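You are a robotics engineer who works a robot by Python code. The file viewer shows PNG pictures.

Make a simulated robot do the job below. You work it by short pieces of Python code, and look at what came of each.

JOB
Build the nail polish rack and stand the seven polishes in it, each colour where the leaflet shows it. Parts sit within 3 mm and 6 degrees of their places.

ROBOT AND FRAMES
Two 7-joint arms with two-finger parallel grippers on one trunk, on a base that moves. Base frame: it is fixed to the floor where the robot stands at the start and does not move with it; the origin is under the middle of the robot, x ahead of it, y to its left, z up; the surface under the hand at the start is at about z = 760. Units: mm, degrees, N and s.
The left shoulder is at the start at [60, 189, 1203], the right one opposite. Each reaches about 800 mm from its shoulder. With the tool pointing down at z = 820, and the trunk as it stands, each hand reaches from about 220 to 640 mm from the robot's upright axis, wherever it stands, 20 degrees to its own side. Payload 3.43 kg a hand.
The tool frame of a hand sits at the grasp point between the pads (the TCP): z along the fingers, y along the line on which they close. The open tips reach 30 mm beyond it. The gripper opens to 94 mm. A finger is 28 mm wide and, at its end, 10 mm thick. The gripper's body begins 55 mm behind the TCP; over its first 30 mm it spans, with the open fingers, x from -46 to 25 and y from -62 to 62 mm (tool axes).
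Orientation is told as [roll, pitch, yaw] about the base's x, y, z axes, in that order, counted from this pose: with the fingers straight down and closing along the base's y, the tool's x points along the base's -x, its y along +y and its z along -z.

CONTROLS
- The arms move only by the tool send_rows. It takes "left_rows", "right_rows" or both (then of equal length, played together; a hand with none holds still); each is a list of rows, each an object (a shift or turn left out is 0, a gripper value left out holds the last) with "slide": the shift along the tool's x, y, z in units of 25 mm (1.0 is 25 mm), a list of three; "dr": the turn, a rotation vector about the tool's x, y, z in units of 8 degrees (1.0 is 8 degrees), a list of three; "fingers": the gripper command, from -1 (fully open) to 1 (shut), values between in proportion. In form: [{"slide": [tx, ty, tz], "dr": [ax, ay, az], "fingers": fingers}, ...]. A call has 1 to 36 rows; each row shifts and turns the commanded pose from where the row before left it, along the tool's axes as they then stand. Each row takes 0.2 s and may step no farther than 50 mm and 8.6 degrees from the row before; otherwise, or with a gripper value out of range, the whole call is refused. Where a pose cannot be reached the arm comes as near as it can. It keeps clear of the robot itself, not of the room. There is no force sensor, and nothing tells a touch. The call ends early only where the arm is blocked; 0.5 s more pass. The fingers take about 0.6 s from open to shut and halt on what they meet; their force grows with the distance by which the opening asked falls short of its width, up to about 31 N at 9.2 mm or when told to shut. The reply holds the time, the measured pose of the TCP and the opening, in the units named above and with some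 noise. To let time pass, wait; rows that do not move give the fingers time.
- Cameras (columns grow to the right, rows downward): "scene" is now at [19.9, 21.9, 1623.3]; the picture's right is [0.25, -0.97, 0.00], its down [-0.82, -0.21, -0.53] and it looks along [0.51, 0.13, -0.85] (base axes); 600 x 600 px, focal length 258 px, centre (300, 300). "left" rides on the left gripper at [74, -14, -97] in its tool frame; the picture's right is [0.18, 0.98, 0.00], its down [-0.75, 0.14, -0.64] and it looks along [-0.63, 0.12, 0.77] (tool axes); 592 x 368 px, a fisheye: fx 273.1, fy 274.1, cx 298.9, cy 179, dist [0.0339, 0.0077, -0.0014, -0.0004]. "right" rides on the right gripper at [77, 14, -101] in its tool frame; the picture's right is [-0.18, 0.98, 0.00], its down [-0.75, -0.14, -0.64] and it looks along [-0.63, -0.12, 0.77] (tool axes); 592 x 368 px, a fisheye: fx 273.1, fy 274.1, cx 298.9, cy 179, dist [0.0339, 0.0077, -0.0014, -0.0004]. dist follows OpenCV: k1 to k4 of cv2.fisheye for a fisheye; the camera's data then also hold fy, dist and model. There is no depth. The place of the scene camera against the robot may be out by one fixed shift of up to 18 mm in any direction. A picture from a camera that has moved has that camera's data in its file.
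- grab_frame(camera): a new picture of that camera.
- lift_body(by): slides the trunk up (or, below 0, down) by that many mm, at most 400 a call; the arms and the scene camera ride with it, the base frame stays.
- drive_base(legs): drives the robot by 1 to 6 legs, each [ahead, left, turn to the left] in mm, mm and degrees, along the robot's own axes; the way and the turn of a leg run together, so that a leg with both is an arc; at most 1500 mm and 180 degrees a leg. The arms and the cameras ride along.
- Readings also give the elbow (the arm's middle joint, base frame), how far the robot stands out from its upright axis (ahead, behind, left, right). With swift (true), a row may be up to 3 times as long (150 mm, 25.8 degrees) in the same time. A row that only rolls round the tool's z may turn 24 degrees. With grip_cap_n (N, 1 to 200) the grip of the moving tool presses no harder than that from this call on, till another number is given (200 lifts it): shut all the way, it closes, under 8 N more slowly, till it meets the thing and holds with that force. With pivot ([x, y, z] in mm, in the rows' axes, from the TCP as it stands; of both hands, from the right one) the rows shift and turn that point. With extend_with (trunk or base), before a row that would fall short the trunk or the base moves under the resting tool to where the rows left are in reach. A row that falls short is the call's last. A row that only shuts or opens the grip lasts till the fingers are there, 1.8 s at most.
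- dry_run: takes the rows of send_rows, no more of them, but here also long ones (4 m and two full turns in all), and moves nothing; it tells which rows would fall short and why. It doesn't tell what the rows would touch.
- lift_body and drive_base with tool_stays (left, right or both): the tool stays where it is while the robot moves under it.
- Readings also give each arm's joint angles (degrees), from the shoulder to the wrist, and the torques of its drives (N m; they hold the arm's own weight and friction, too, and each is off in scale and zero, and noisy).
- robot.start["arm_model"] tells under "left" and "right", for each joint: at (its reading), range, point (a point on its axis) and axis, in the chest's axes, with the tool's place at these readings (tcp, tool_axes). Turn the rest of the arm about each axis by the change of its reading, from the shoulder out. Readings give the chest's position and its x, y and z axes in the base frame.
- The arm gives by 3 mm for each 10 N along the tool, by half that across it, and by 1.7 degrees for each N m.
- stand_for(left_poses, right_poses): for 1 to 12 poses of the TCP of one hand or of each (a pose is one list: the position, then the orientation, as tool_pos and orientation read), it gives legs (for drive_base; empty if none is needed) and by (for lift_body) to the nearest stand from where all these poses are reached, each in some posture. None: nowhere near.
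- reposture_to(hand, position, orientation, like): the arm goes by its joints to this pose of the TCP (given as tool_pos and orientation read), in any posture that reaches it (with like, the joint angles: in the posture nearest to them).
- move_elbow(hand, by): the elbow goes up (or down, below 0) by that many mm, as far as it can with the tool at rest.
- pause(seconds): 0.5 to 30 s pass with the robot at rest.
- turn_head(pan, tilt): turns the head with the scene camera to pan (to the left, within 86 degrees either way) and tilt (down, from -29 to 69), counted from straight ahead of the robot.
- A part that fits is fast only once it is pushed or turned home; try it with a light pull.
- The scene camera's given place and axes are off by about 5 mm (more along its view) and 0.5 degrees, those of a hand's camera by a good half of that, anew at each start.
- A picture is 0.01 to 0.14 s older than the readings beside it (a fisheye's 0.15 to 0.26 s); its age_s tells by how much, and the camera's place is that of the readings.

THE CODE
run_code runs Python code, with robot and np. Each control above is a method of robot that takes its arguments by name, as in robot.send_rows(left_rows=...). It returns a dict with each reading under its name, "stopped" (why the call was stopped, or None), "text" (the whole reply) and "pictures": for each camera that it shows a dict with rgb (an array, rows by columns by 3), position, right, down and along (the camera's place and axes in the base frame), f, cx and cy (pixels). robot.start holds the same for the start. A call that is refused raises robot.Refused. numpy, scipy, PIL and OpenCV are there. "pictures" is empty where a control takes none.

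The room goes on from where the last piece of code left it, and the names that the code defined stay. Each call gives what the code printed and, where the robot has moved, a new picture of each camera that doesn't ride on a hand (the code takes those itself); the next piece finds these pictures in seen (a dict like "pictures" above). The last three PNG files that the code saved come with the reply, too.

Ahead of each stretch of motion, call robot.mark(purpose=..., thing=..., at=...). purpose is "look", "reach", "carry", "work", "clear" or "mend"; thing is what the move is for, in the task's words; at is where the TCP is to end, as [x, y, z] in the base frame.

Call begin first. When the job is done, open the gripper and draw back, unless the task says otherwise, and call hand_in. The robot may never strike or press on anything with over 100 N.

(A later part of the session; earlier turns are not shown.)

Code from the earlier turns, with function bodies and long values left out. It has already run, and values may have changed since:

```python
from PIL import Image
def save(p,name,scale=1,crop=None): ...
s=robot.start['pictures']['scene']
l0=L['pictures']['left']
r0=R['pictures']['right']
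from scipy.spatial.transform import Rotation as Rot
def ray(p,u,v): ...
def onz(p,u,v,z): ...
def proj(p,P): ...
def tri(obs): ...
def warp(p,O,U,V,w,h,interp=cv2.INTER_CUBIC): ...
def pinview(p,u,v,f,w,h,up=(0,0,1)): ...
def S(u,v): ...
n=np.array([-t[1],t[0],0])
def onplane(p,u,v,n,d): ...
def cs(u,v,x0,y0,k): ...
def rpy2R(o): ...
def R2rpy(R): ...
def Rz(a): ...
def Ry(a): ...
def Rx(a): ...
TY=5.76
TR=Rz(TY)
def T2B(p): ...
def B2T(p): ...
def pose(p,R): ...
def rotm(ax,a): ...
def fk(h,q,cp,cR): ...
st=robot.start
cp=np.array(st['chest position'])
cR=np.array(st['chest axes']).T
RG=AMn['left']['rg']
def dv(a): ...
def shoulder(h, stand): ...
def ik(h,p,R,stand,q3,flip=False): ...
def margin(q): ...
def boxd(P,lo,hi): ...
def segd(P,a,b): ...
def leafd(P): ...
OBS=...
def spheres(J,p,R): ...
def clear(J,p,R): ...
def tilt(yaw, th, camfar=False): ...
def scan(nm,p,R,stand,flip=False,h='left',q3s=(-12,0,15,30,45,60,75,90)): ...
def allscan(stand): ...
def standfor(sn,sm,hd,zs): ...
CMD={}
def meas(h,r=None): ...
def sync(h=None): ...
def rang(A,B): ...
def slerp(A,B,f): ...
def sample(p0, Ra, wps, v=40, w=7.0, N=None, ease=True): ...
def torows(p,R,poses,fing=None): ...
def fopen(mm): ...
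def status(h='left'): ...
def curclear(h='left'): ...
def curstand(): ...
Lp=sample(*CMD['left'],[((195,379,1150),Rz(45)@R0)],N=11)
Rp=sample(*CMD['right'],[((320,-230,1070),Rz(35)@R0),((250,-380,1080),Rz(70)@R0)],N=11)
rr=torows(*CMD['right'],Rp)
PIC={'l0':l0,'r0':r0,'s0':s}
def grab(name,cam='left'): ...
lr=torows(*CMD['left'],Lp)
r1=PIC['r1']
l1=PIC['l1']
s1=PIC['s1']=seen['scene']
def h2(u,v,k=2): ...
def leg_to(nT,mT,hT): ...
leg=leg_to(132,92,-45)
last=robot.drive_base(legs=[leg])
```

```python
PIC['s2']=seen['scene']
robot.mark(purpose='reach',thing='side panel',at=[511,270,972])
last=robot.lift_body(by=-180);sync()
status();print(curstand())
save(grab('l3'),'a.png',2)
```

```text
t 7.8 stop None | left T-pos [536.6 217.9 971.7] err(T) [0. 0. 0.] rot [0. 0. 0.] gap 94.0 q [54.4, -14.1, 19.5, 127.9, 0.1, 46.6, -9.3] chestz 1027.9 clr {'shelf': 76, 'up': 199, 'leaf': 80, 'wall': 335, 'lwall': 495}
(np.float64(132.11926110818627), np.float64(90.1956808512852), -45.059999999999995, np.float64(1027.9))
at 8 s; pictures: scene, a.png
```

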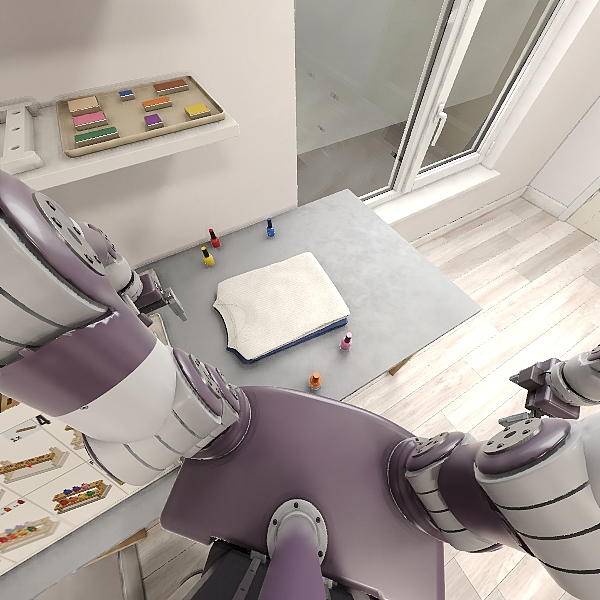

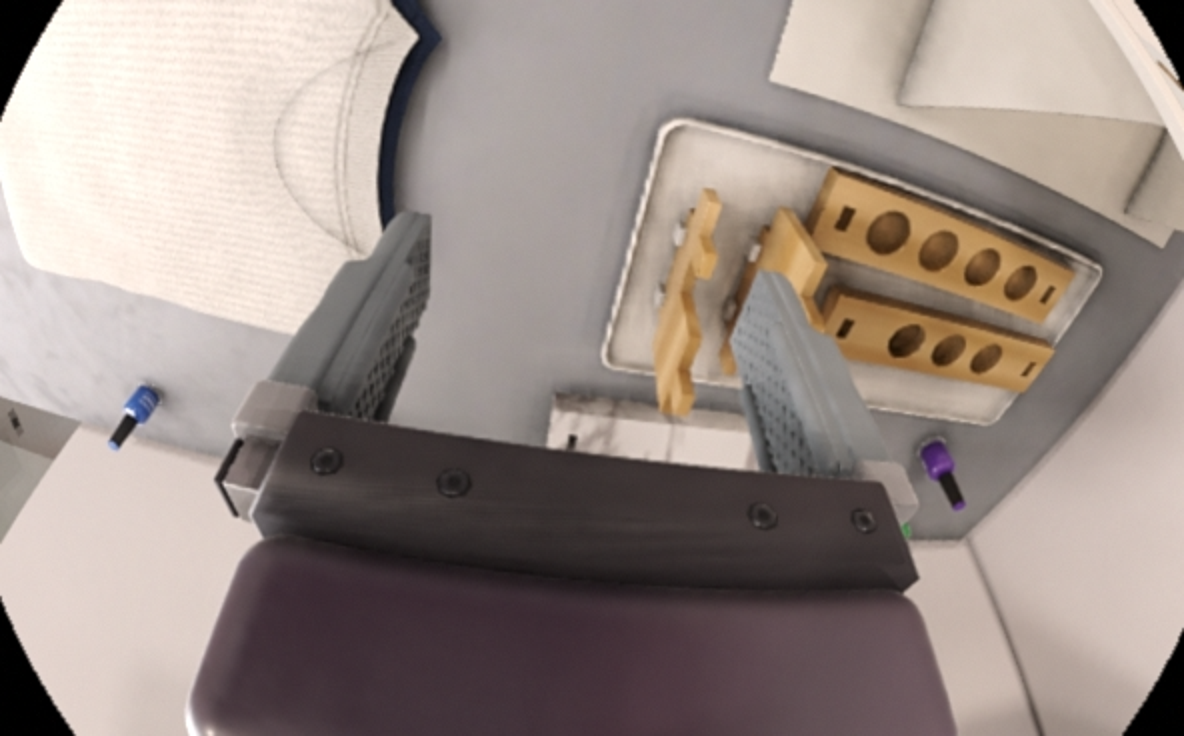

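```python
s2=PIC['s2'];s3=PIC['s3']=seen['scene'];l2=PIC['l2'];l3=PIC['l3']
def grabavg(name,cam='left',k=4):
    ps=[robot.grab_frame(camera=cam)['pictures'][cam] for _ in range(k)]
    p=dict(ps[-1]);p['rgb']=np.mean([q['rgb'].astype(float) for q in ps],0).round().astype(np.uint8)
    for key in('position','right','down','along'): p[key]=np.mean([q[key] for q in ps],0)
    p['tool']=meas(cam);p['cmd']=CMD[cam];p['gap']=last[cam+'_finger_gap'];p['hand']=cam
    p['spread']=np.std([q['position'] for q in ps],0)
    PIC[name]=p;return p
l3=grabavg('l3');print(l3['spread'],l3['position'],l3['tool'][0]+l3['tool'][1]@np.array([74,-14,-97]))
from PIL import ImageDraw
def zoom(p,box,k,name,lines=None,pts=None,grid=10):
    x0,y0,x1,y1=box
    im=Image.fromarray(p['rgb']).crop(box).resize(((x1-x0)*k,(y1-y0)*k),Image.BICUBIC);d=ImageDraw.Draw(im)
    f=lambda uv:((uv[0]-x0+.5)*k,(uv[1]-y0+.5)*k)
    if grid:
        for x in range((x0//grid+1)*grid,x1,grid): X=f((x,0))[0];d.line([(X,0),(X,8)],fill=(0,0,255));d.text((X-8,9),str(x),fill=(0,0,255))
        for y in range((y0//grid+1)*grid,y1,grid): Y=f((0,y))[1];d.line([(0,Y),(8,Y)],fill=(0,0,255));d.text((10,Y-5),str(y),fill=(0,0,255))
    for L in lines or []:
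        col=(255,0,0)
        if isinstance(L,tuple): L,col=L
        L=np.asarray(L,float);Q=np.concatenate([np.linspace(a,b,8) for a,b in zip(L[:-1],L[1:])])
        d.line([f(uv) for uv in proj(p,Q)],fill=col,width=1)
    for P in pts or []:
        X,Y=f(proj(p,P));d.ellipse([X-3,Y-3,X+3,Y+3],outline=(0,255,0))
    if name: im.save(name)
    return im
def zp(box,k,u,v): return (box[0]+u/k-.5,box[1]+v/k-.5)
bx2=(265,20,510,215);zoom(l2,bx2,6,'a.png')
bx3=(265,45,560,260);zoom(l3,bx3,5,'b.png')
c=Image.new('RGB',(1500,500))
c.paste(zoom(s1,(350,160,400,210),10,None),(0,0));c.paste(zoom(s2,(220,180,270,230),10,None),(500,0));c.paste(zoom(s3,(205,100,255,150),10,None),(1000,0));c.save('c.png')
```

```text
[0. 0. 0.] [ 439.7  248.6 1068.4] [ 439.5880167   249.40275721 1068.57069796]
at 8 s; pictures: a.png, b.png, c.png
```

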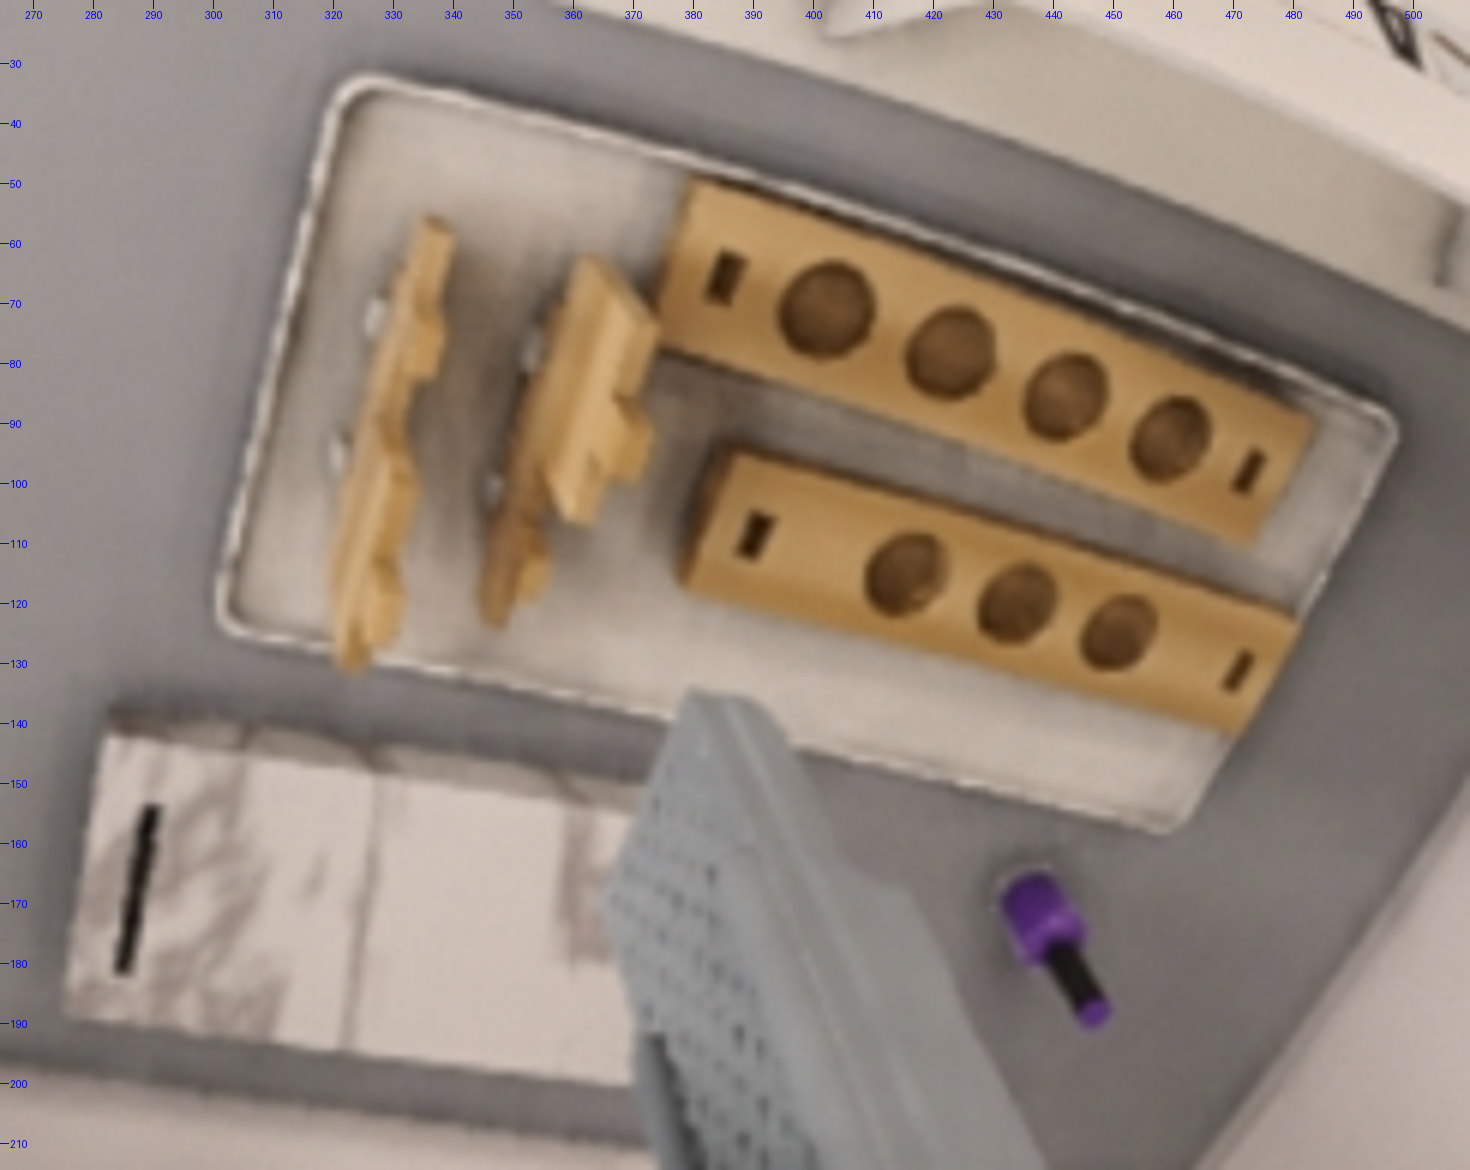

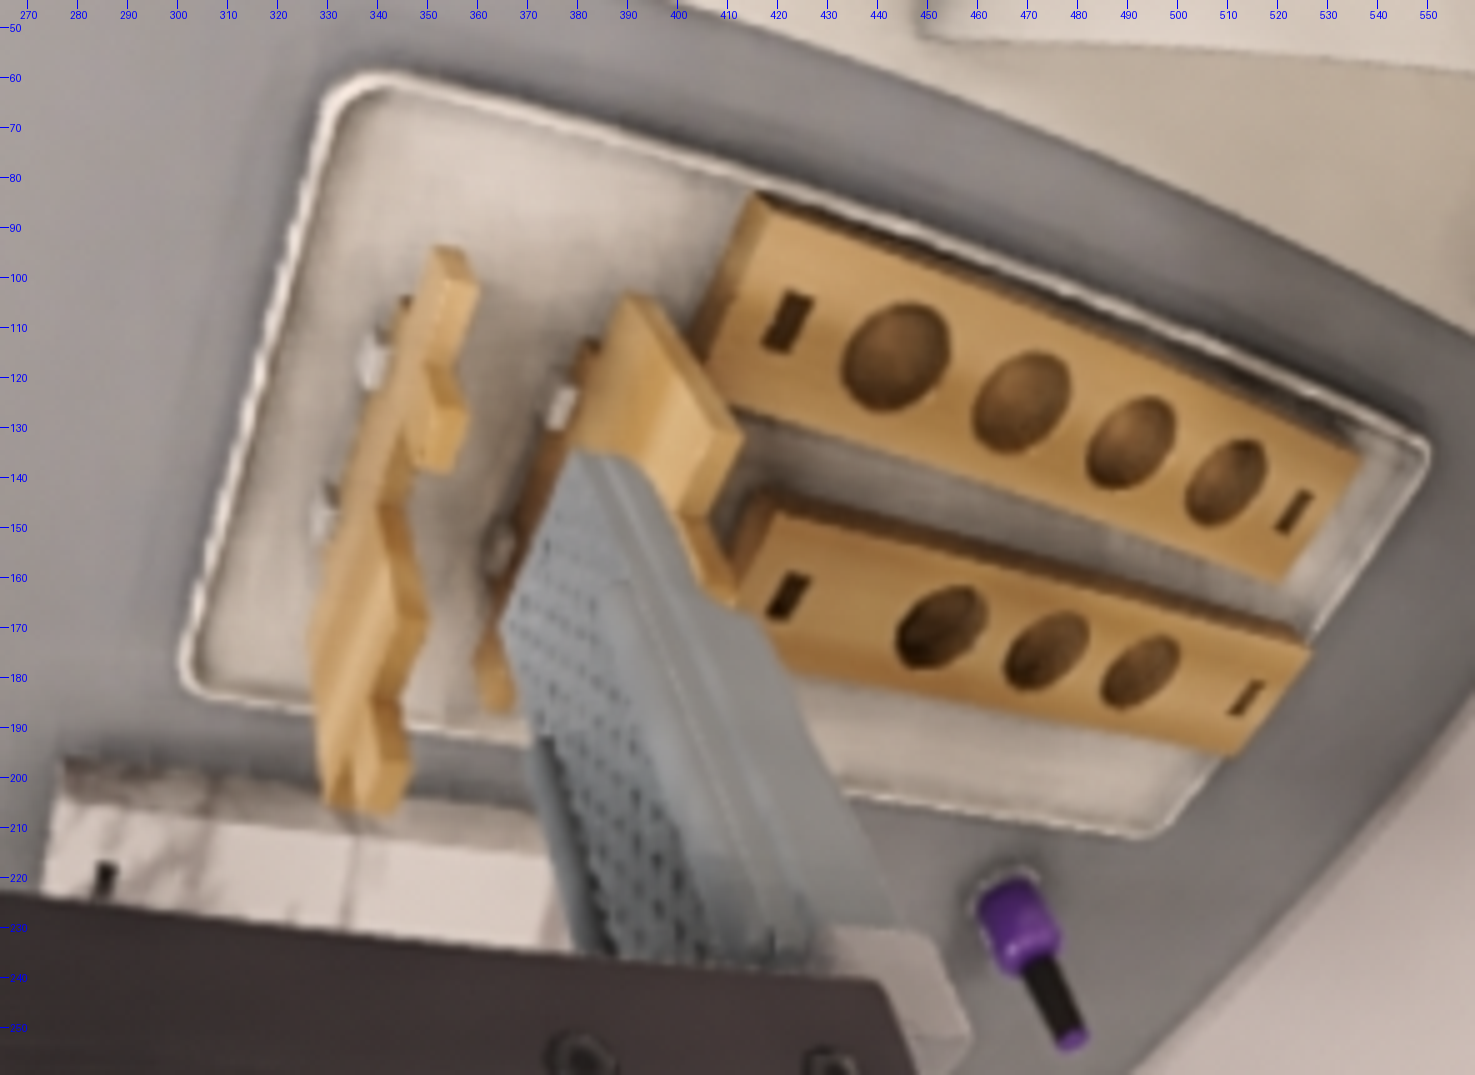

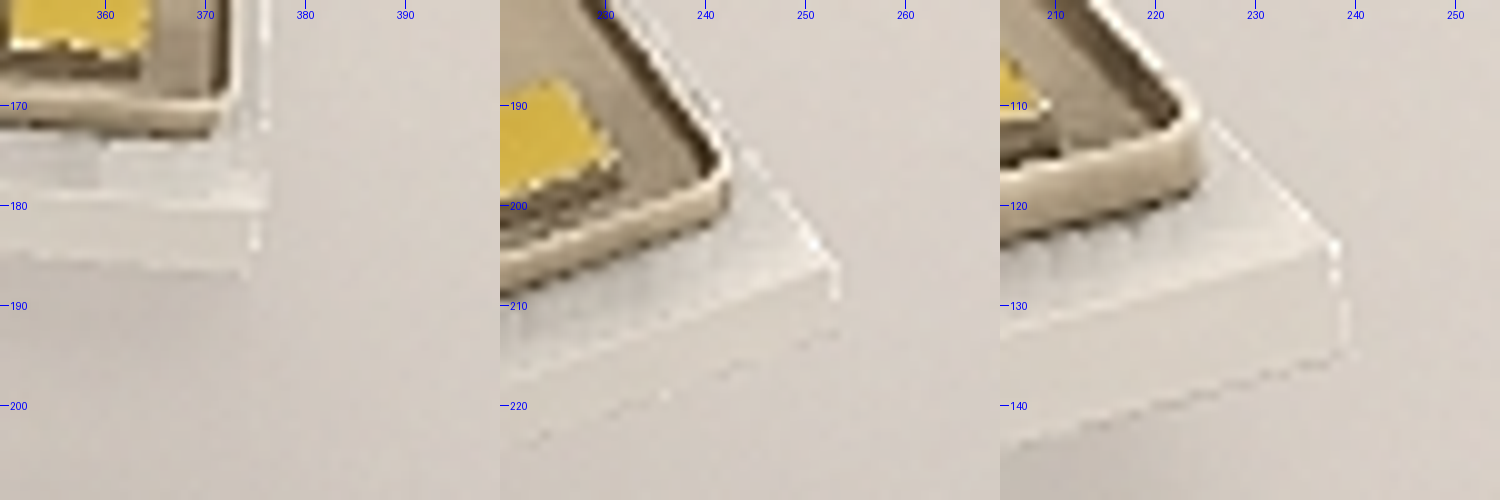

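```python
def T(obs):
    X,e=tri(obs);return B2T(X).round(1),e
print('shelf bottom corner',T([(s1,374.6,186.8),(s2,253.3,212.6),(s3,239.2,134.8)]),'top',T([(s1,376,180),(s2,253,205.5),(s3,238,124)]))
for u,v in[(0,607),(190,675),(950,707),(1184,650),(0,560),(200,632),(950,682),(1184,622)]:
    print((u,v),B2T(onplane(l2,*h2(u,v),n,670)).round())
A2=lambda u,v:(l2,*zp(bx2,6,u,v)); A3=lambda u,v:(l3,*zp(bx3,5,u,v))
for nm,a,b in[('lo slotR',(727,279),(787,322)),('lo h1',(827,310),(895,357)),('lo h2',(951,353),(1021,402)),('lo h3',(1066,397),(1131,443)),('lo h4',(1170,438),(1226,483)),('lo slotL',(1250,471),(1294,511)),
 ('up slotR',(755,536),(788,597)),('up h1',(906,575),(941,628)),('up h2',(1017,604),(1046,651)),('up h3',(1119,632),(1140,672)),('up slotL',(1239,671),(1246,698)),
 ('lo c1',(700,180),(772,203)),('lo c2',(1316,423),(1363,462)),('lo c3',(1251,549),(1281,586)),('up c1',(737,458),(777,513)),('up c2',(1299,626),(1312,653)),('up c3',(1238,738),(1234,757)),
 ('purple top',(1093,1012),(1072,1039)),('base c',(104,737),(55,800)),('slot near',(152,805),(108,863)),('P2 tab',(388,648),(385,813)),('P2 lowtab',(425,380),(437,471)),('P1 top',(659,325),(745,434))]:
    print(nm,T([A2(*a),A3(*b)]))
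print('blue top',T([(l2,*h2(200,329)),(l3,*h2(114,444))]))
print('corner',T([(l2,*h2(921,443)),(l3,*h2(965,540))]))
print('leaf base corner',T([(l2,*h2(714,40)),(l3,*h2(770,79))]))
print('leaf top corner',T([(l2,*h2(853,33)),(s1,50+866/5-.5,90+929/5-.5)]))
```

```text
shelf bottom corner (array([ 675.6,  -82.2, 1195. ]), [3.9, 3.6, 2.3]) top (array([ 674.4,  -82.9, 1215.2]), [2.2, 2.0, 1.3])
(0, 607) [ 670.  -19. 1216.]
(190, 675) [ 670.   87. 1211.]
(950, 707) [ 670.  407. 1206.]
(1184, 650) [ 670.  655. 1216.]
(0, 560) [ 670.  -34. 1196.]
(200, 632) [ 670.   85. 1193.]
(950, 682) [ 670.  411. 1194.]
(1184, 622) [ 670.  677. 1196.]
lo slotR (array([566.6, 380.3, 770.5]), [1.0, 1.0])
lo h1 (array([567.3, 414.4, 771.4]), [1.0, 1.0])
lo h2 (array([569.2, 460.1, 771.3]), [1.1, 1.1])
lo h3 (array([571.7, 507.3, 769.8]), [0.9, 0.9])
lo h4 (array([573.1, 550.9, 772.2]), [1.2, 1.2])
lo slotL (array([575. , 589.7, 770.8]), [1.3, 1.3])
up slotR (array([645.8, 417.9, 772.8]), [0.7, 0.7])
up h1 (array([647. , 476.9, 770.9]), [0.7, 0.7])
up h2 (array([647.5, 523.4, 770.2]), [1.1, 1.1])
up h3 (array([647.2, 568.7, 770.7]), [1.3, 1.3])
up slotL (array([648.8, 629.5, 770.2]), [1.1, 1.1])
lo c1 (array([538.7, 363. , 770.5]), [0.2, 0.2])
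lo c2 (array([550.5, 607. , 771.1]), [1.6, 1.6])
lo c3 (array([601.6, 605.4, 771.7]), [1.2, 1.2])
up c1 (array([622.8, 404.5, 767.6]), [0.6, 0.6])
up c2 (array([623.1, 643.6, 772.4]), [0.8, 0.8])
up c3 (array([674.9, 645.5, 771. ]), [0.8, 0.8])
purple top (array([775.6, 604. , 825.4]), [0.9, 0.9])
base c (array([765.2, 222.7, 771.2]), [0.1, 0.1])
slot near (array([789.6, 243.4, 772.3]), [0.3, 0.3])
P2 tab (array([666.7, 290.1, 858.7]), [0.7, 0.7])
P2 lowtab (array([605.2, 289.8, 813.3]), [0.7, 0.7])
P1 top (array([567.5, 340.5, 840.5]), [0.8, 0.8])
blue top (array([ 857.9, -196.6,  819.2]), [0.6, 0.6])
corner (array([948. , 804.6, 751.4]), [1.3, 1.3])
leaf base corner (array([500.6, 310.7, 749.9]), [0.3, 0.3])
leaf top corner (array([ 458. ,  319.1, 1002.8]), [2.7, 2.7])
at 8 s; pictures: none, as the robot has not moved
```

```python
mT=T2B([0,1,0]);nT=T2B([1,0,0])
OBS['shelf']=lambda P:boxd(P,[668,-90,1192],[960,800,1300]);OBS['wall']=lambda P:945-P[:,0];OBS['lwall']=lambda P:800-P[:,1]
def leafd(P):
    Q=P.copy();Q[:,1]=0
    d=np.minimum(segd(Q,[305,0,750],[452,0,1035]),segd(Q,[440,0,980],[490,0,750]))
    return np.hypot(d,np.maximum(np.maximum(308-P[:,1],P[:,1]-715),0))
OBS['leaf']=leafd
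wimg=warp(r0,T2B([540,286,880]),nT/6,np.array([0,0,-1/6]),1080,840)
im=Image.fromarray(wimg);d=ImageDraw.Draw(im)
for x in range(0,1080,60): d.line([(x,0),(x,10)],fill=(0,0,255));d.text((x,12),str(540+x//6),fill=(0,0,255))
for y in range(0,840,60): d.line([(0,y),(10,y)],fill=(0,0,255));d.text((12,y),str(880-y//6),fill=(0,0,255))
im.save('a.png')
wimg=warp(r0,T2B([540,333,880]),nT/6,np.array([0,0,-1/6]),1080,840);Image.fromarray(wimg).save('b.png')
print(T([(l0,*cs(512,555,190,0,4)),(l1,*h2(435,385)),(l2,*h2(994,47))]))
```

```text
(array([433.8, 411.9, 978.4]), [4.1, 5.4, 1.9])
at 8 s; pictures: a.png, b.png
```

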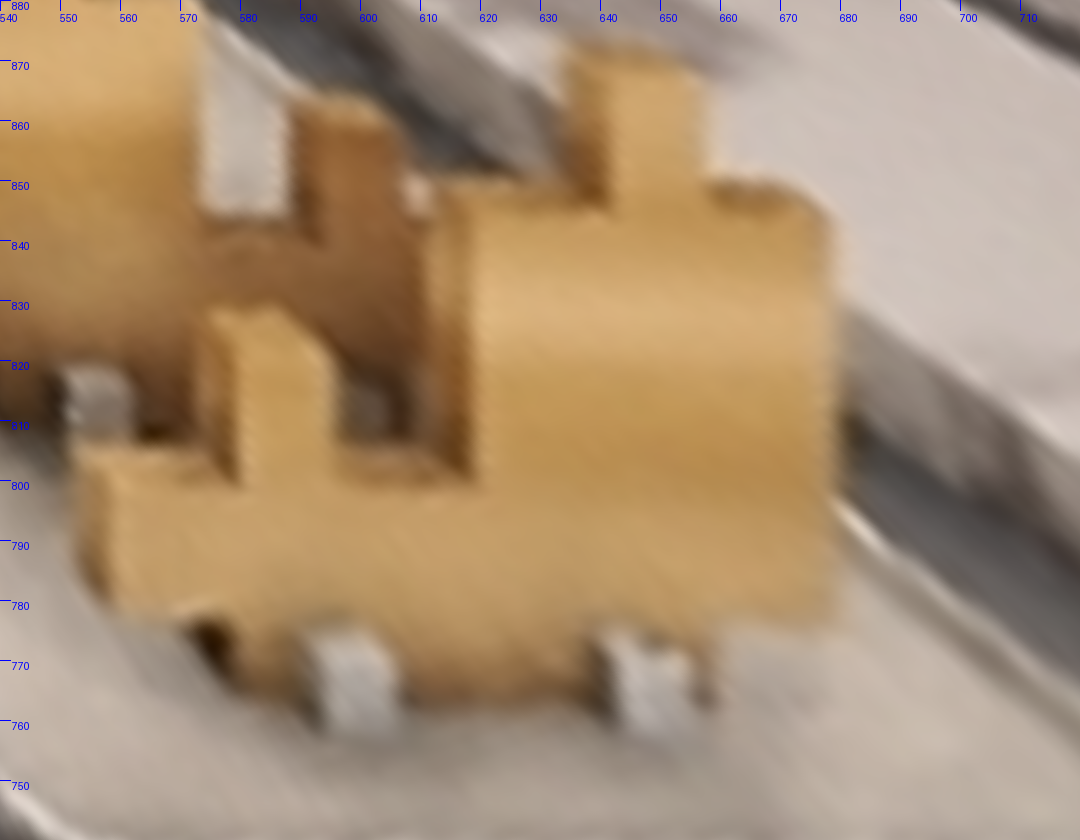

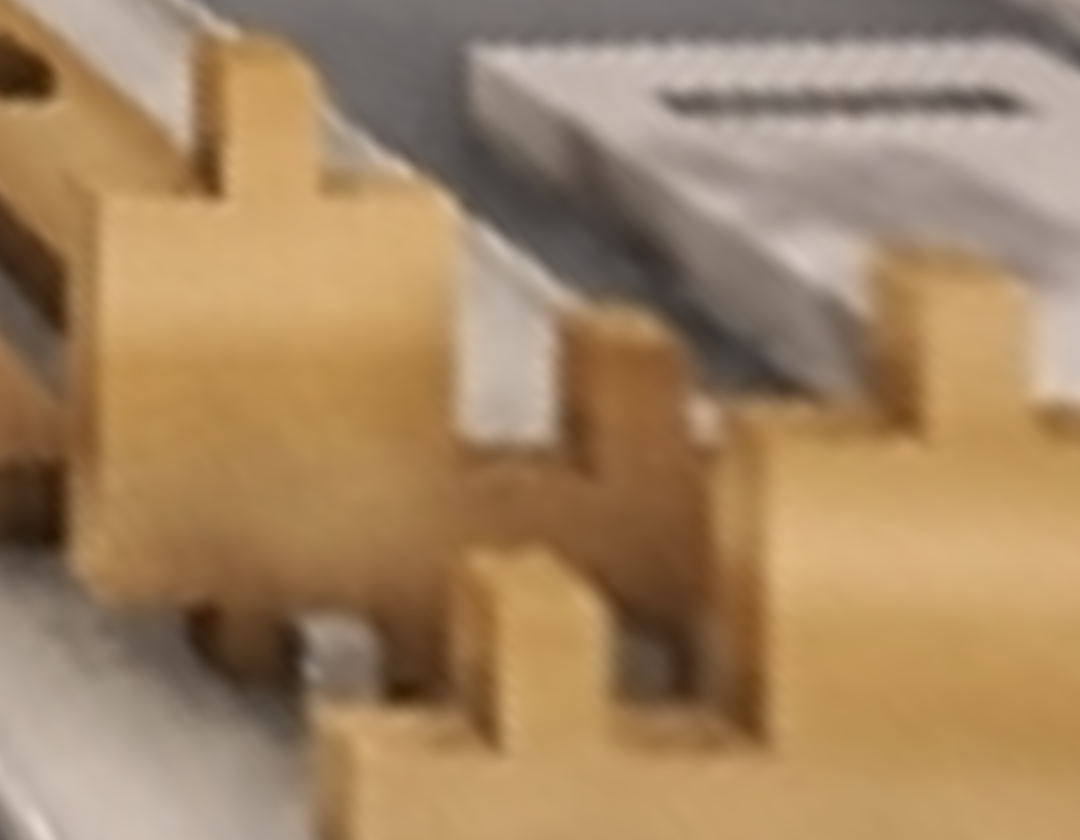

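```python
def jac(h,q,cp,cR):
    p,R,P,Ax=fk(h,q,cp,cR);return p,R,P,np.vstack([np.cross(Ax,p-P).T/1000,Ax.T])
def simulate(h,q,poses,cp,cR,sub=3):
    q=np.array(q,float);out=[]
    p0_,R0_,_,_=fk(h,q,cp,cR)
    for pg,Rg in poses:
        for k in range(sub):
            pt=p0_+(pg-p0_)*(k+1)/sub;Rt=slerp(R0_,Rg,(k+1)/sub)
            for it in range(4):
                p,R,P,J=jac(h,q,cp,cR)
                e=np.r_[(pt-p)/1000,Rot.from_matrix(Rt@R.T).as_rotvec()]
                free=np.ones(7,bool)
                for _ in range(3):
                    Jf=J*free;dq=np.degrees(Jf.T@np.linalg.solve(Jf@Jf.T+1e-6*np.eye(6),e))
                    bad=((q+dq<RG[:,0])|(q+dq>RG[:,1]))&free
                    if not bad.any(): break
                    free&=~bad
                q=np.clip(q+np.clip(dq,-15,15),RG[:,0],RG[:,1])
        p0_,R0_=pg,Rg
        p,R,P,_=fk(h,q,cp,cR)
        out.append((q.copy(),np.linalg.norm(p-pg),rang(R,Rg),clear(B2T(P[1:6]),B2T(p),TR.T@R)))
    return out
print(simulate('left',st['left_joint angles'],Lp,cp,cR)[-1][0].round(1),simulate('right',st['right_joint angles'],Rp,cp,cR)[-1][0].round(1))
def TW(p,R,*a): return (T2B(p),TR@R,*a)
def preview(wps,h='left',every=2,**k):
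    ps=sample(*CMD[h],[TW(*w) for w in wps],**k)
    o=simulate(h,last[h+'_joint angles'],ps,np.array(last['chest position']),np.array(last['chest axes']).T)
    for i,(x,pp) in enumerate(zip(o,ps)):
        if i%every==0 or i==len(o)-1: print(i,B2T(pp[0]).round(),x[0].round(),f'err {x[1]:.1f} {x[2]:.1f}',x[3])
    return ps
ps=preview([((560,337,895),tilt(0,-20)),((600,337,822),tilt(0,-20))])
```

```text
[ 54.5 -15.5  21.5 126.    0.   48.   -9.5] [  45.2    2.1   19.7  126.1    0.    32.  -115.2]
0 [540. 234. 962.] [ 58. -10.  20. 125.  -1.  47. -12.] err 0.0 0.0 {'shelf': 82, 'up': 191, 'leaf': 71, 'wall': 354, 'lwall': 493}
2 [552. 296. 921.] [ 67.   6.  22. 114.  -6.  51. -17.] err 0.0 0.0 {'shelf': 58, 'up': 164, 'leaf': 31, 'wall': 306, 'lwall': 431}
4 [573. 337. 872.] [ 70.  21.  23. 102. -10.  53. -17.] err 0.0 0.0 {'shelf': 47, 'up': 154, 'leaf': 70, 'wall': 262, 'lwall': 390}
6 [600. 337. 822.] [ 69.  30.  24.  95. -10.  49. -15.] err 0.0 0.0 {'shelf': 39, 'up': 165, 'leaf': 88, 'wall': 235, 'lwall': 390}
at 8 s; pictures: none, as the robot has not moved
```

```python
def go(wps,h='left',fing=None,frame='T',cap=None,**k):
    global last
    w=[TW(*x) for x in wps] if frame=='T' else wps
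    ps=sample(*CMD[h],w,**k);rows=torows(*CMD[h],ps,None if fing is None else fopen(fing))
    kw={h+'_rows':rows}
    if cap: kw['grip_cap_n']=cap
    last=robot.send_rows(**kw);CMD[h]=ps[-1]
    status(h)
    if last['stopped']: print(last['text'])
def mark(purpose,thing,pT): robot.mark(purpose=purpose,thing=thing,at=[round(float(a),1) for a in T2B(pT)])
mark('reach','side panel',[600,336,825])
go([((556,275,920),tilt(0,-9)),((565,335,900),tilt(0,-18))],fing=36,v=32)
p=grabavg('l4');save(p,'a.png',2)
```

```text
t 9.6 stop None | left T-pos [564.4 335.4 900.1] err(T) [-0.6  0.4  0.1] rot [-0.1  0.1 -0. ] gap 36.3 q [71.0, 14.9, 21.7, 106.0, -9.4, 54.2, -19.2] chestz 1027.8 clr {'shelf': 48, 'up': 157, 'leaf': 48, 'wall': 278, 'lwall': 392}
at 10 s; pictures: scene, a.png
```

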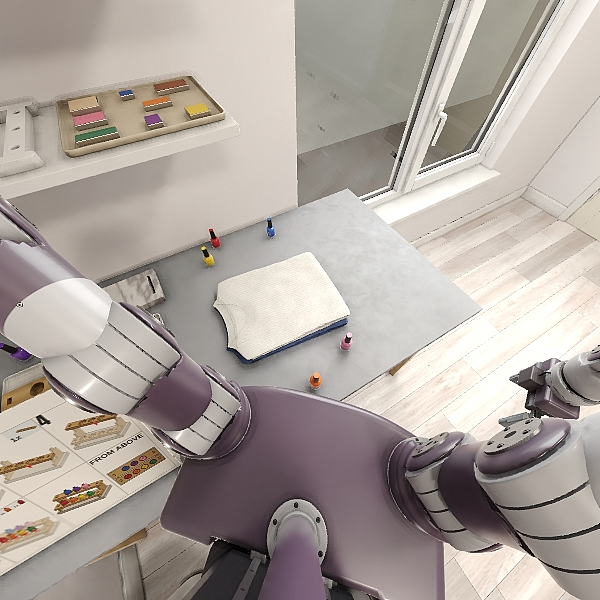

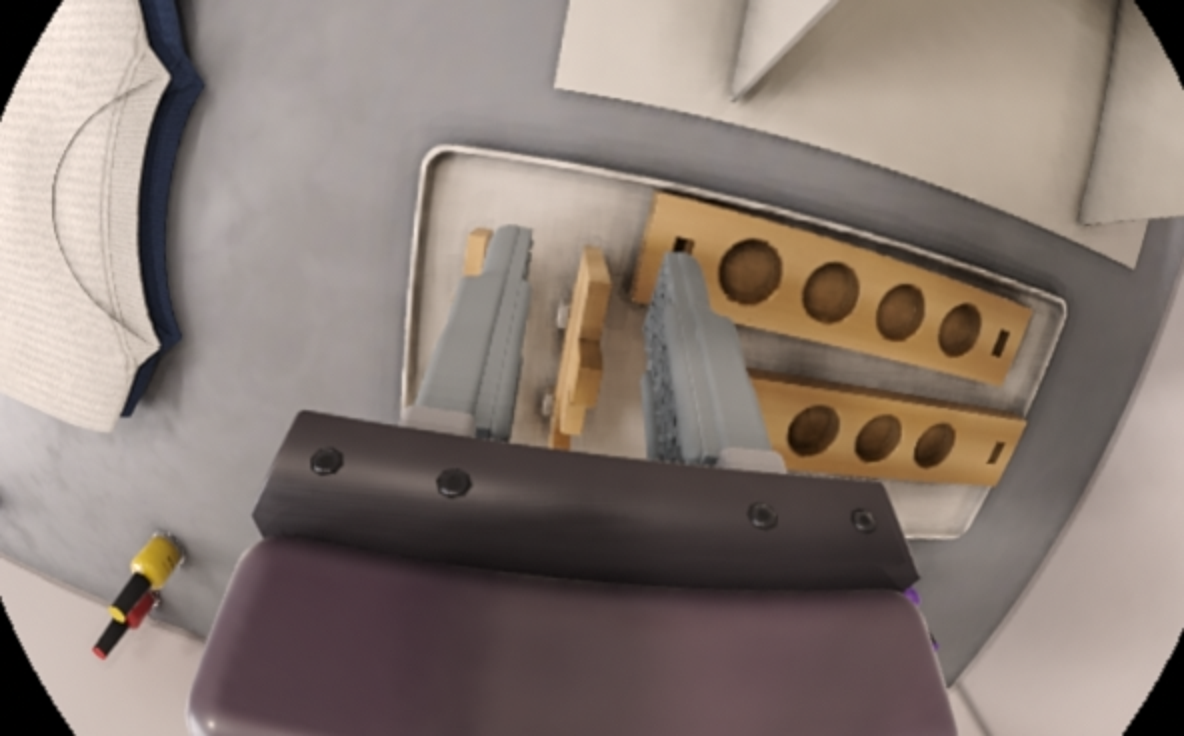

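```python
from scipy.optimize import least_squares
from scipy.ndimage import map_coordinates, gaussian_filter1d
CAL={'left':np.zeros(6),'right':np.zeros(6)};PN={}
def adj(p,c,nz=None):
    Rc=np.array([p['right'],p['down'],p['along']]).T
    U,_,Vt=np.linalg.svd(Rc);Rc=U@Vt
    pos=p['position']+Rc@c[:3];R=Rc@Rot.from_rotvec(np.radians(c[3:6])).as_matrix()
    if nz is not None:
        Q=Rot.from_rotvec(np.radians(nz[3:])).as_matrix();tp=p['tool'][0] if 'tool' in p else pos
        pos=tp+Q@(pos-tp)+nz[:3];R=Q@R
    q=dict(p);q.update(position=pos,right=R[:,0],down=R[:,1],along=R[:,2]);return q
def cam(name):
    p=PIC[name];return adj(p,CAL['left' if name[0]=='l' else 'right'],PN.get(name))
def gray(p,ch=None):
    a=p['rgb'].astype(float);return a.mean(2) if ch is None else a@np.array(ch,float)
def samp(g,uv): return map_coordinates(g,[uv[...,1],uv[...,0]],order=3,mode='nearest')
def edgefind(p,g,P,N,rng,sign=1,step=0.1):
    ts=np.arange(-rng,rng+1e-6,step);X=P[:,None,:]+ts[None,:,None]*N[:,None,:]
    I=samp(g,proj(p,X));D=gaussian_filter1d(I,3,axis=1,order=1)/step
    D=np.abs(D) if sign==0 else D*sign
    k=D[:,3:-3].argmax(1)+3;return ts[k],D[np.arange(len(k)),k]
def circ(p,cT,r,rng=3.5,sign=1,ch=None,arc=(0,360)):
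    g=gray(p,ch);c=T2B(cT);a=np.radians(np.linspace(*arc,72,endpoint=False));N=np.stack([np.cos(a),np.sin(a),0*a],1)@TR.T
    for it in range(3):
        t,w=edgefind(p,g,c+r*N,N,rng if it<2 else 2.0,sign)
        A=np.c_[N[:,:2],np.ones(len(a))]
        x=least_squares(lambda x:A@x-t,np.zeros(3),loss='cauchy',f_scale=0.3).x
        c=c+np.r_[x[:2],0];r+=x[2]
    return B2T(c),r,float(np.median(np.abs(A@x-t)))
def rect(p,cT,L,W,yaw=0,rng=3,sign=1,ch=None,fityaw=False,sides=(0,1,2,3)):
    g=gray(p,ch);c=T2B(cT)
    for it in range(3):
        e1=Rz(TY+yaw)[:,0];e2=Rz(TY+yaw)[:,1];o=[];sl=[]
        for k,(nn_,tt,a,b) in enumerate([(e1,e2,L,W),(-e1,-e2,L,W),(e2,-e1,W,L),(-e2,e1,W,L)]):
            if k not in sides: o.append(0);sl.append(0);continue
            ss=np.linspace(-.5,.5,15)*max(b-5,b*.3);P=c+nn_*a/2+ss[:,None]*tt
            t,w=edgefind(p,g,P,np.tile(nn_,(15,1)),rng if it<2 else 2.0,sign);o.append(np.median(t))
            sl.append(least_squares(lambda x:x[0]+x[1]*ss-t,[o[-1],0],loss='cauchy',f_scale=.3).x[1])
        c=c+e1*(o[0]-o[1])/2+e2*(o[2]-o[3])/2;L+=o[0]+o[1];W+=o[2]+o[3]
        if fityaw: yaw-=np.degrees(np.mean([sl[k] for k in((2,3) if L>W else(0,1)) if k in sides]))
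    return B2T(c),L,W,yaw
OBSV={}
def addo(nm,pn,uv,sig=0.25): OBSV.setdefault(nm,{})[pn]=(np.array(uv,float),sig)
def autoc(nm,pn,uv,z,r=16.5,**k):
    p=cam(pn);c,rr_,e=circ(p,B2T(onz(p,*uv,z)),r,**k);addo(nm,pn,proj(p,T2B(c)),0.2);print(nm,pn,c.round(1),round(rr_,2),round(e,2))
def autor(nm,pn,uv,z,L=17,W=9,**k):
    p=cam(pn);c,L,W,y=rect(p,B2T(onz(p,*uv,z)),L,W,**k);addo(nm,pn,proj(p,T2B(c)),0.25);print(nm,pn,c.round(1),round(L,1),round(W,1),round(y,2))
for nm,a,b,c in[('losR',(727,279),(787,322),None),('lo1',(827,310),(895,357),(750,272)),('lo2',(951,353),(1021,402),(830,293)),('lo3',(1066,397),(1131,443),(899,312)),('lo4',(1170,438),(1226,483),(959,330)),('losL',(1250,471),(1294,511),(1000,343)),
 ('upsR',(755,536),(788,597),None),('up1',(906,575),(941,628),(812,431)),('up2',(1017,604),(1046,651),(878,439)),('up3',(1119,632),(1140,672),(934,445)),('upsL',(1239,671),(1246,698),(996,452))]:
    f=autor if 's' in nm else autoc
    f(nm,'l2',zp(bx2,6,*a),775);f(nm,'l3',zp(bx3,5,*b),775)
    if c: f(nm,'l4',h2(*c),775)
```

```text
losR l2 [565.  378.5 775. ] 16.8 8.8 0
losR l3 [566.2 377.5 775. ] 16.4 8.4 0
lo1 l2 [566.1 413.6 775. ] 15.95 0.12
lo1 l3 [567.2 412.1 775. ] 15.85 0.18
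lo1 l4 [564.3 412.  775. ] 15.75 0.1
lo2 l2 [567.8 459.2 775. ] 15.99 0.21
lo2 l3 [569.3 457.1 775. ] 15.82 0.19
lo2 l4 [566.3 456.6 775. ] 15.75 0.09
lo3 l2 [569.8 504.6 775. ] 15.78 0.2
lo3 l3 [571.1 502.3 775. ] 15.75 0.19
lo3 l4 [568.5 501.3 775. ] 15.72 0.1
lo4 l2 [572. 550. 775.] 15.95 0.22
lo4 l3 [573.3 547.7 775. ] 15.68 0.15
lo4 l4 [570.4 546.3 775. ] 15.79 0.11
losL l2 [573.2 586.6 775. ] 16.1 8.0 0
losL l3 [574.9 584.1 775. ] 16.0 8.2 0
losL l4 [572.2 582.3 775. ] 16.1 8.5 0
upsR l2 [644.6 417.4 775. ] 15.8 8.5 0
upsR l3 [645.1 415.7 775. ] 16.3 8.6 0
up1 l2 [644.6 475.2 775. ] 15.64 0.21
up1 l3 [645.2 473.3 775. ] 15.82 0.29
up1 l4 [641.5 472.6 775. ] 15.75 0.11
up2 l2 [644.7 520.9 775. ] 15.63 0.19
up2 l3 [645.6 518.4 775. ] 15.79 0.21
up2 l4 [641.9 517.3 775. ] 15.7 0.1
up3 l2 [644.9 566.5 775. ] 15.84 0.19
up3 l3 [645.8 563.5 775. ] 15.62 0.29
up3 l4 [642.7 562.3 775. ] 15.68 0.19
upsL l2 [646.1 625.5 775. ] 16.8 8.2 0
upsL l3 [646.7 622.6 775. ] 16.4 8.0 0
upsL l4 [643.6 620.9 775. ] 16.6 8.5 0
at 10 s; pictures: none, as the robot has not moved
```

```python
def autotop(nm,pn,uv,z,r=6.5,ch=None,sign=0):
    p=cam(pn);c,rr_,e=circ(p,B2T(onz(p,*uv,z)),r,rng=2.5,sign=sign,ch=ch);addo(nm,pn,proj(p,T2B(c)),0.4);print(nm,pn,c.round(1),round(rr_,2),round(e,2))
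for pn,uv in dict(l1=h2(377,214),l2=h2(714,40),l3=h2(770,79),l4=h2(555,88)).items(): addo('leafc',pn,uv,0.6)
for pn,uv in dict(l2=h2(1055,165),l3=h2(1164,247),l4=h2(1134,268)).items(): addo('leafc2',pn,uv,0.6)
for pn,uv in dict(l0=h2(141,467),l2=h2(200,329),l3=h2(114,444)).items(): addo('bluetop',pn,uv,0.6)
for pn,uv in dict(l1=h2(74,288),l4=h2(117,613)).items(): addo('yellowtop',pn,uv,0.6)
for pn,uv in dict(l1=h2(41,295),l4=h2(99,654)).items(): addo('redtop',pn,uv,0.6)
for pn,uv in dict(l2=zp(bx2,6,1093,1012),l3=zp(bx3,5,1072,1039)).items(): addo('purpletop',pn,uv,0.4)
for pn,uv in dict(l0=cs(512,555,190,0,4),l1=h2(435,385),l2=h2(994,47)).items(): addo('four',pn,uv,1.5)
PT={}
def BA(extra=None,verbose=True,sp=0.4,sr=0.08):
    names=[k for k in OBSV if len(OBSV[k])>1];pics=sorted({pn for k in names for pn in OBSV[k]})
    X0=[PT[k] if k in PT else tri([(cam(pn),*o[0]) for pn,o in OBSV[k].items()])[0] for k in names]
    x0=np.r_[CAL['left'],np.concatenate([PN.get(pn,np.zeros(6)) for pn in pics]),np.ravel(X0)]
    npic=len(pics)
    def res(x,detail=False):
        cams={pn:adj(PIC[pn],x[:6],x[6+6*i:12+6*i]) for i,pn in enumerate(pics)}
        X=x[6+6*npic:].reshape(-1,3);r=[x[:6]/np.array([2.5,2.5,2.5,.3,.3,.3]),(x[6:6+6*npic].reshape(-1,6)/np.array([sp]*3+[sr]*3)).ravel()];det=[]
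        for k,P in zip(names,X):
            for pn,(uv,sg) in OBSV[k].items():
                e=proj(cams[pn],P)-uv;r.append(e/sg/np.sqrt(np.sqrt(1+(e@e)/sg**2/6)));det.append((k,pn,e))
        if extra: r.append(extra(dict(zip(names,X)),cams,x[:6]))
        return det if detail else np.concatenate(r)
    sol=least_squares(res,x0,method='lm');x=sol.x
    CAL['left']=x[:6].copy()
    for i,pn in enumerate(pics): PN[pn]=x[6+6*i:12+6*i].copy()
    for k,P in zip(names,x[6+6*npic:].reshape(-1,3)): PT[k]=P.copy()
    C=np.linalg.inv(sol.jac.T@sol.jac)
    if verbose:
        print('cal',x[:6].round(2),'sd',np.sqrt(np.diag(C))[:6].round(2),'cost',round(sol.cost,1),len(sol.fun)-len(x))
        for pn in pics: print(' ',pn,PN[pn].round(2))
        print([(k,pn,e.round(1).tolist()) for k,pn,e in res(x,True) if np.hypot(*e)>2.5*OBSV[k][pn][1]])
        for k in names: print(k,B2T(PT[k]).round(1),end='; ')
        print()
def flat(X,cams,c):
    z=[X[k][2] for k in X if k[:2] in('lo','up')];return (np.array(z)-np.mean(z))/0.2
BA(flat)
PROF=np.array([(-40,-14),(40,-14),(40,0),(60,0),(60,70),(39,70),(39,94),(23,94),(23,70),(0,70),(0,24),(-23,24),(-23,48),(-39,48),(-39,24),(-60,24),(-60,0),(-40,0),(-40,-14)],float)
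def panel_lines(c,R,th=8):
    a=[np.c_[PROF[:,0],np.full(len(PROF),y),PROF[:,1]]@R.T+c for y in(-th/2,th/2)]
    return a+[np.array([u,v]) for u,v in zip(*a)]
P1=(T2B([626,336,769]),Rz(TY+180));P2=(T2B([627,289,769]),Rz(TY))
zoom(cam('l4'),(220,100,360,235),8,'a.png',panel_lines(*P1)+panel_lines(*P2))
zoom(cam('l3'),(315,85,425,215),8,'b.png',panel_lines(*P1)+panel_lines(*P2))
zoom(cam('l4'),(220,100,360,235),8,'c.png')
```

```text
cal [ 4.61 -3.11 -8.2   0.14 -0.14  0.23] sd [2.   1.9  1.8  0.16 0.15 0.15] cost 24.4 57
  l0 [-0.04  0.02  0.02 -0.02 -0.02  0.02]
  l1 [-0.04 -0.2  -0.12 -0.02  0.08 -0.06]
  l2 [ 0.31 -0.09 -0.14 -0.05 -0.07 -0.07]
  l3 [-0.6   0.01 -0.03  0.04  0.06  0.05]
  l4 [ 0.38  0.25  0.27 -0.   -0.04  0.04]
[('leafc', 'l1', [-1.0, -1.2])]
losR [557.8 381.9 776.6]; lo1 [558.9 416.9 776.6]; lo2 [561.1 462.4 776.6]; lo3 [563.3 508.  776.6]; lo4 [565.6 553.7 776.6]; losL [567.4 590.5 776.6]; upsR [637.6 420.1 776.6]; up1 [637.9 478.2 776.6]; up2 [638.4 523.9 776.6]; up3 [639.1 569.6 776.6]; upsL [640.3 629.1 776.6]; leafc [491.3 312.6 758.1]; leafc2 [490.3 735.  757. ]; bluetop [ 852.1 -200.9  817.3]; yellowtop [810.5  66.3 837.7]; redtop [878.7  16.5 836.6]; purpletop [767.9 605.2 829.3]; four [426.9 412.2 982.5];
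at 10 s; pictures: a.png, b.png, c.png
```

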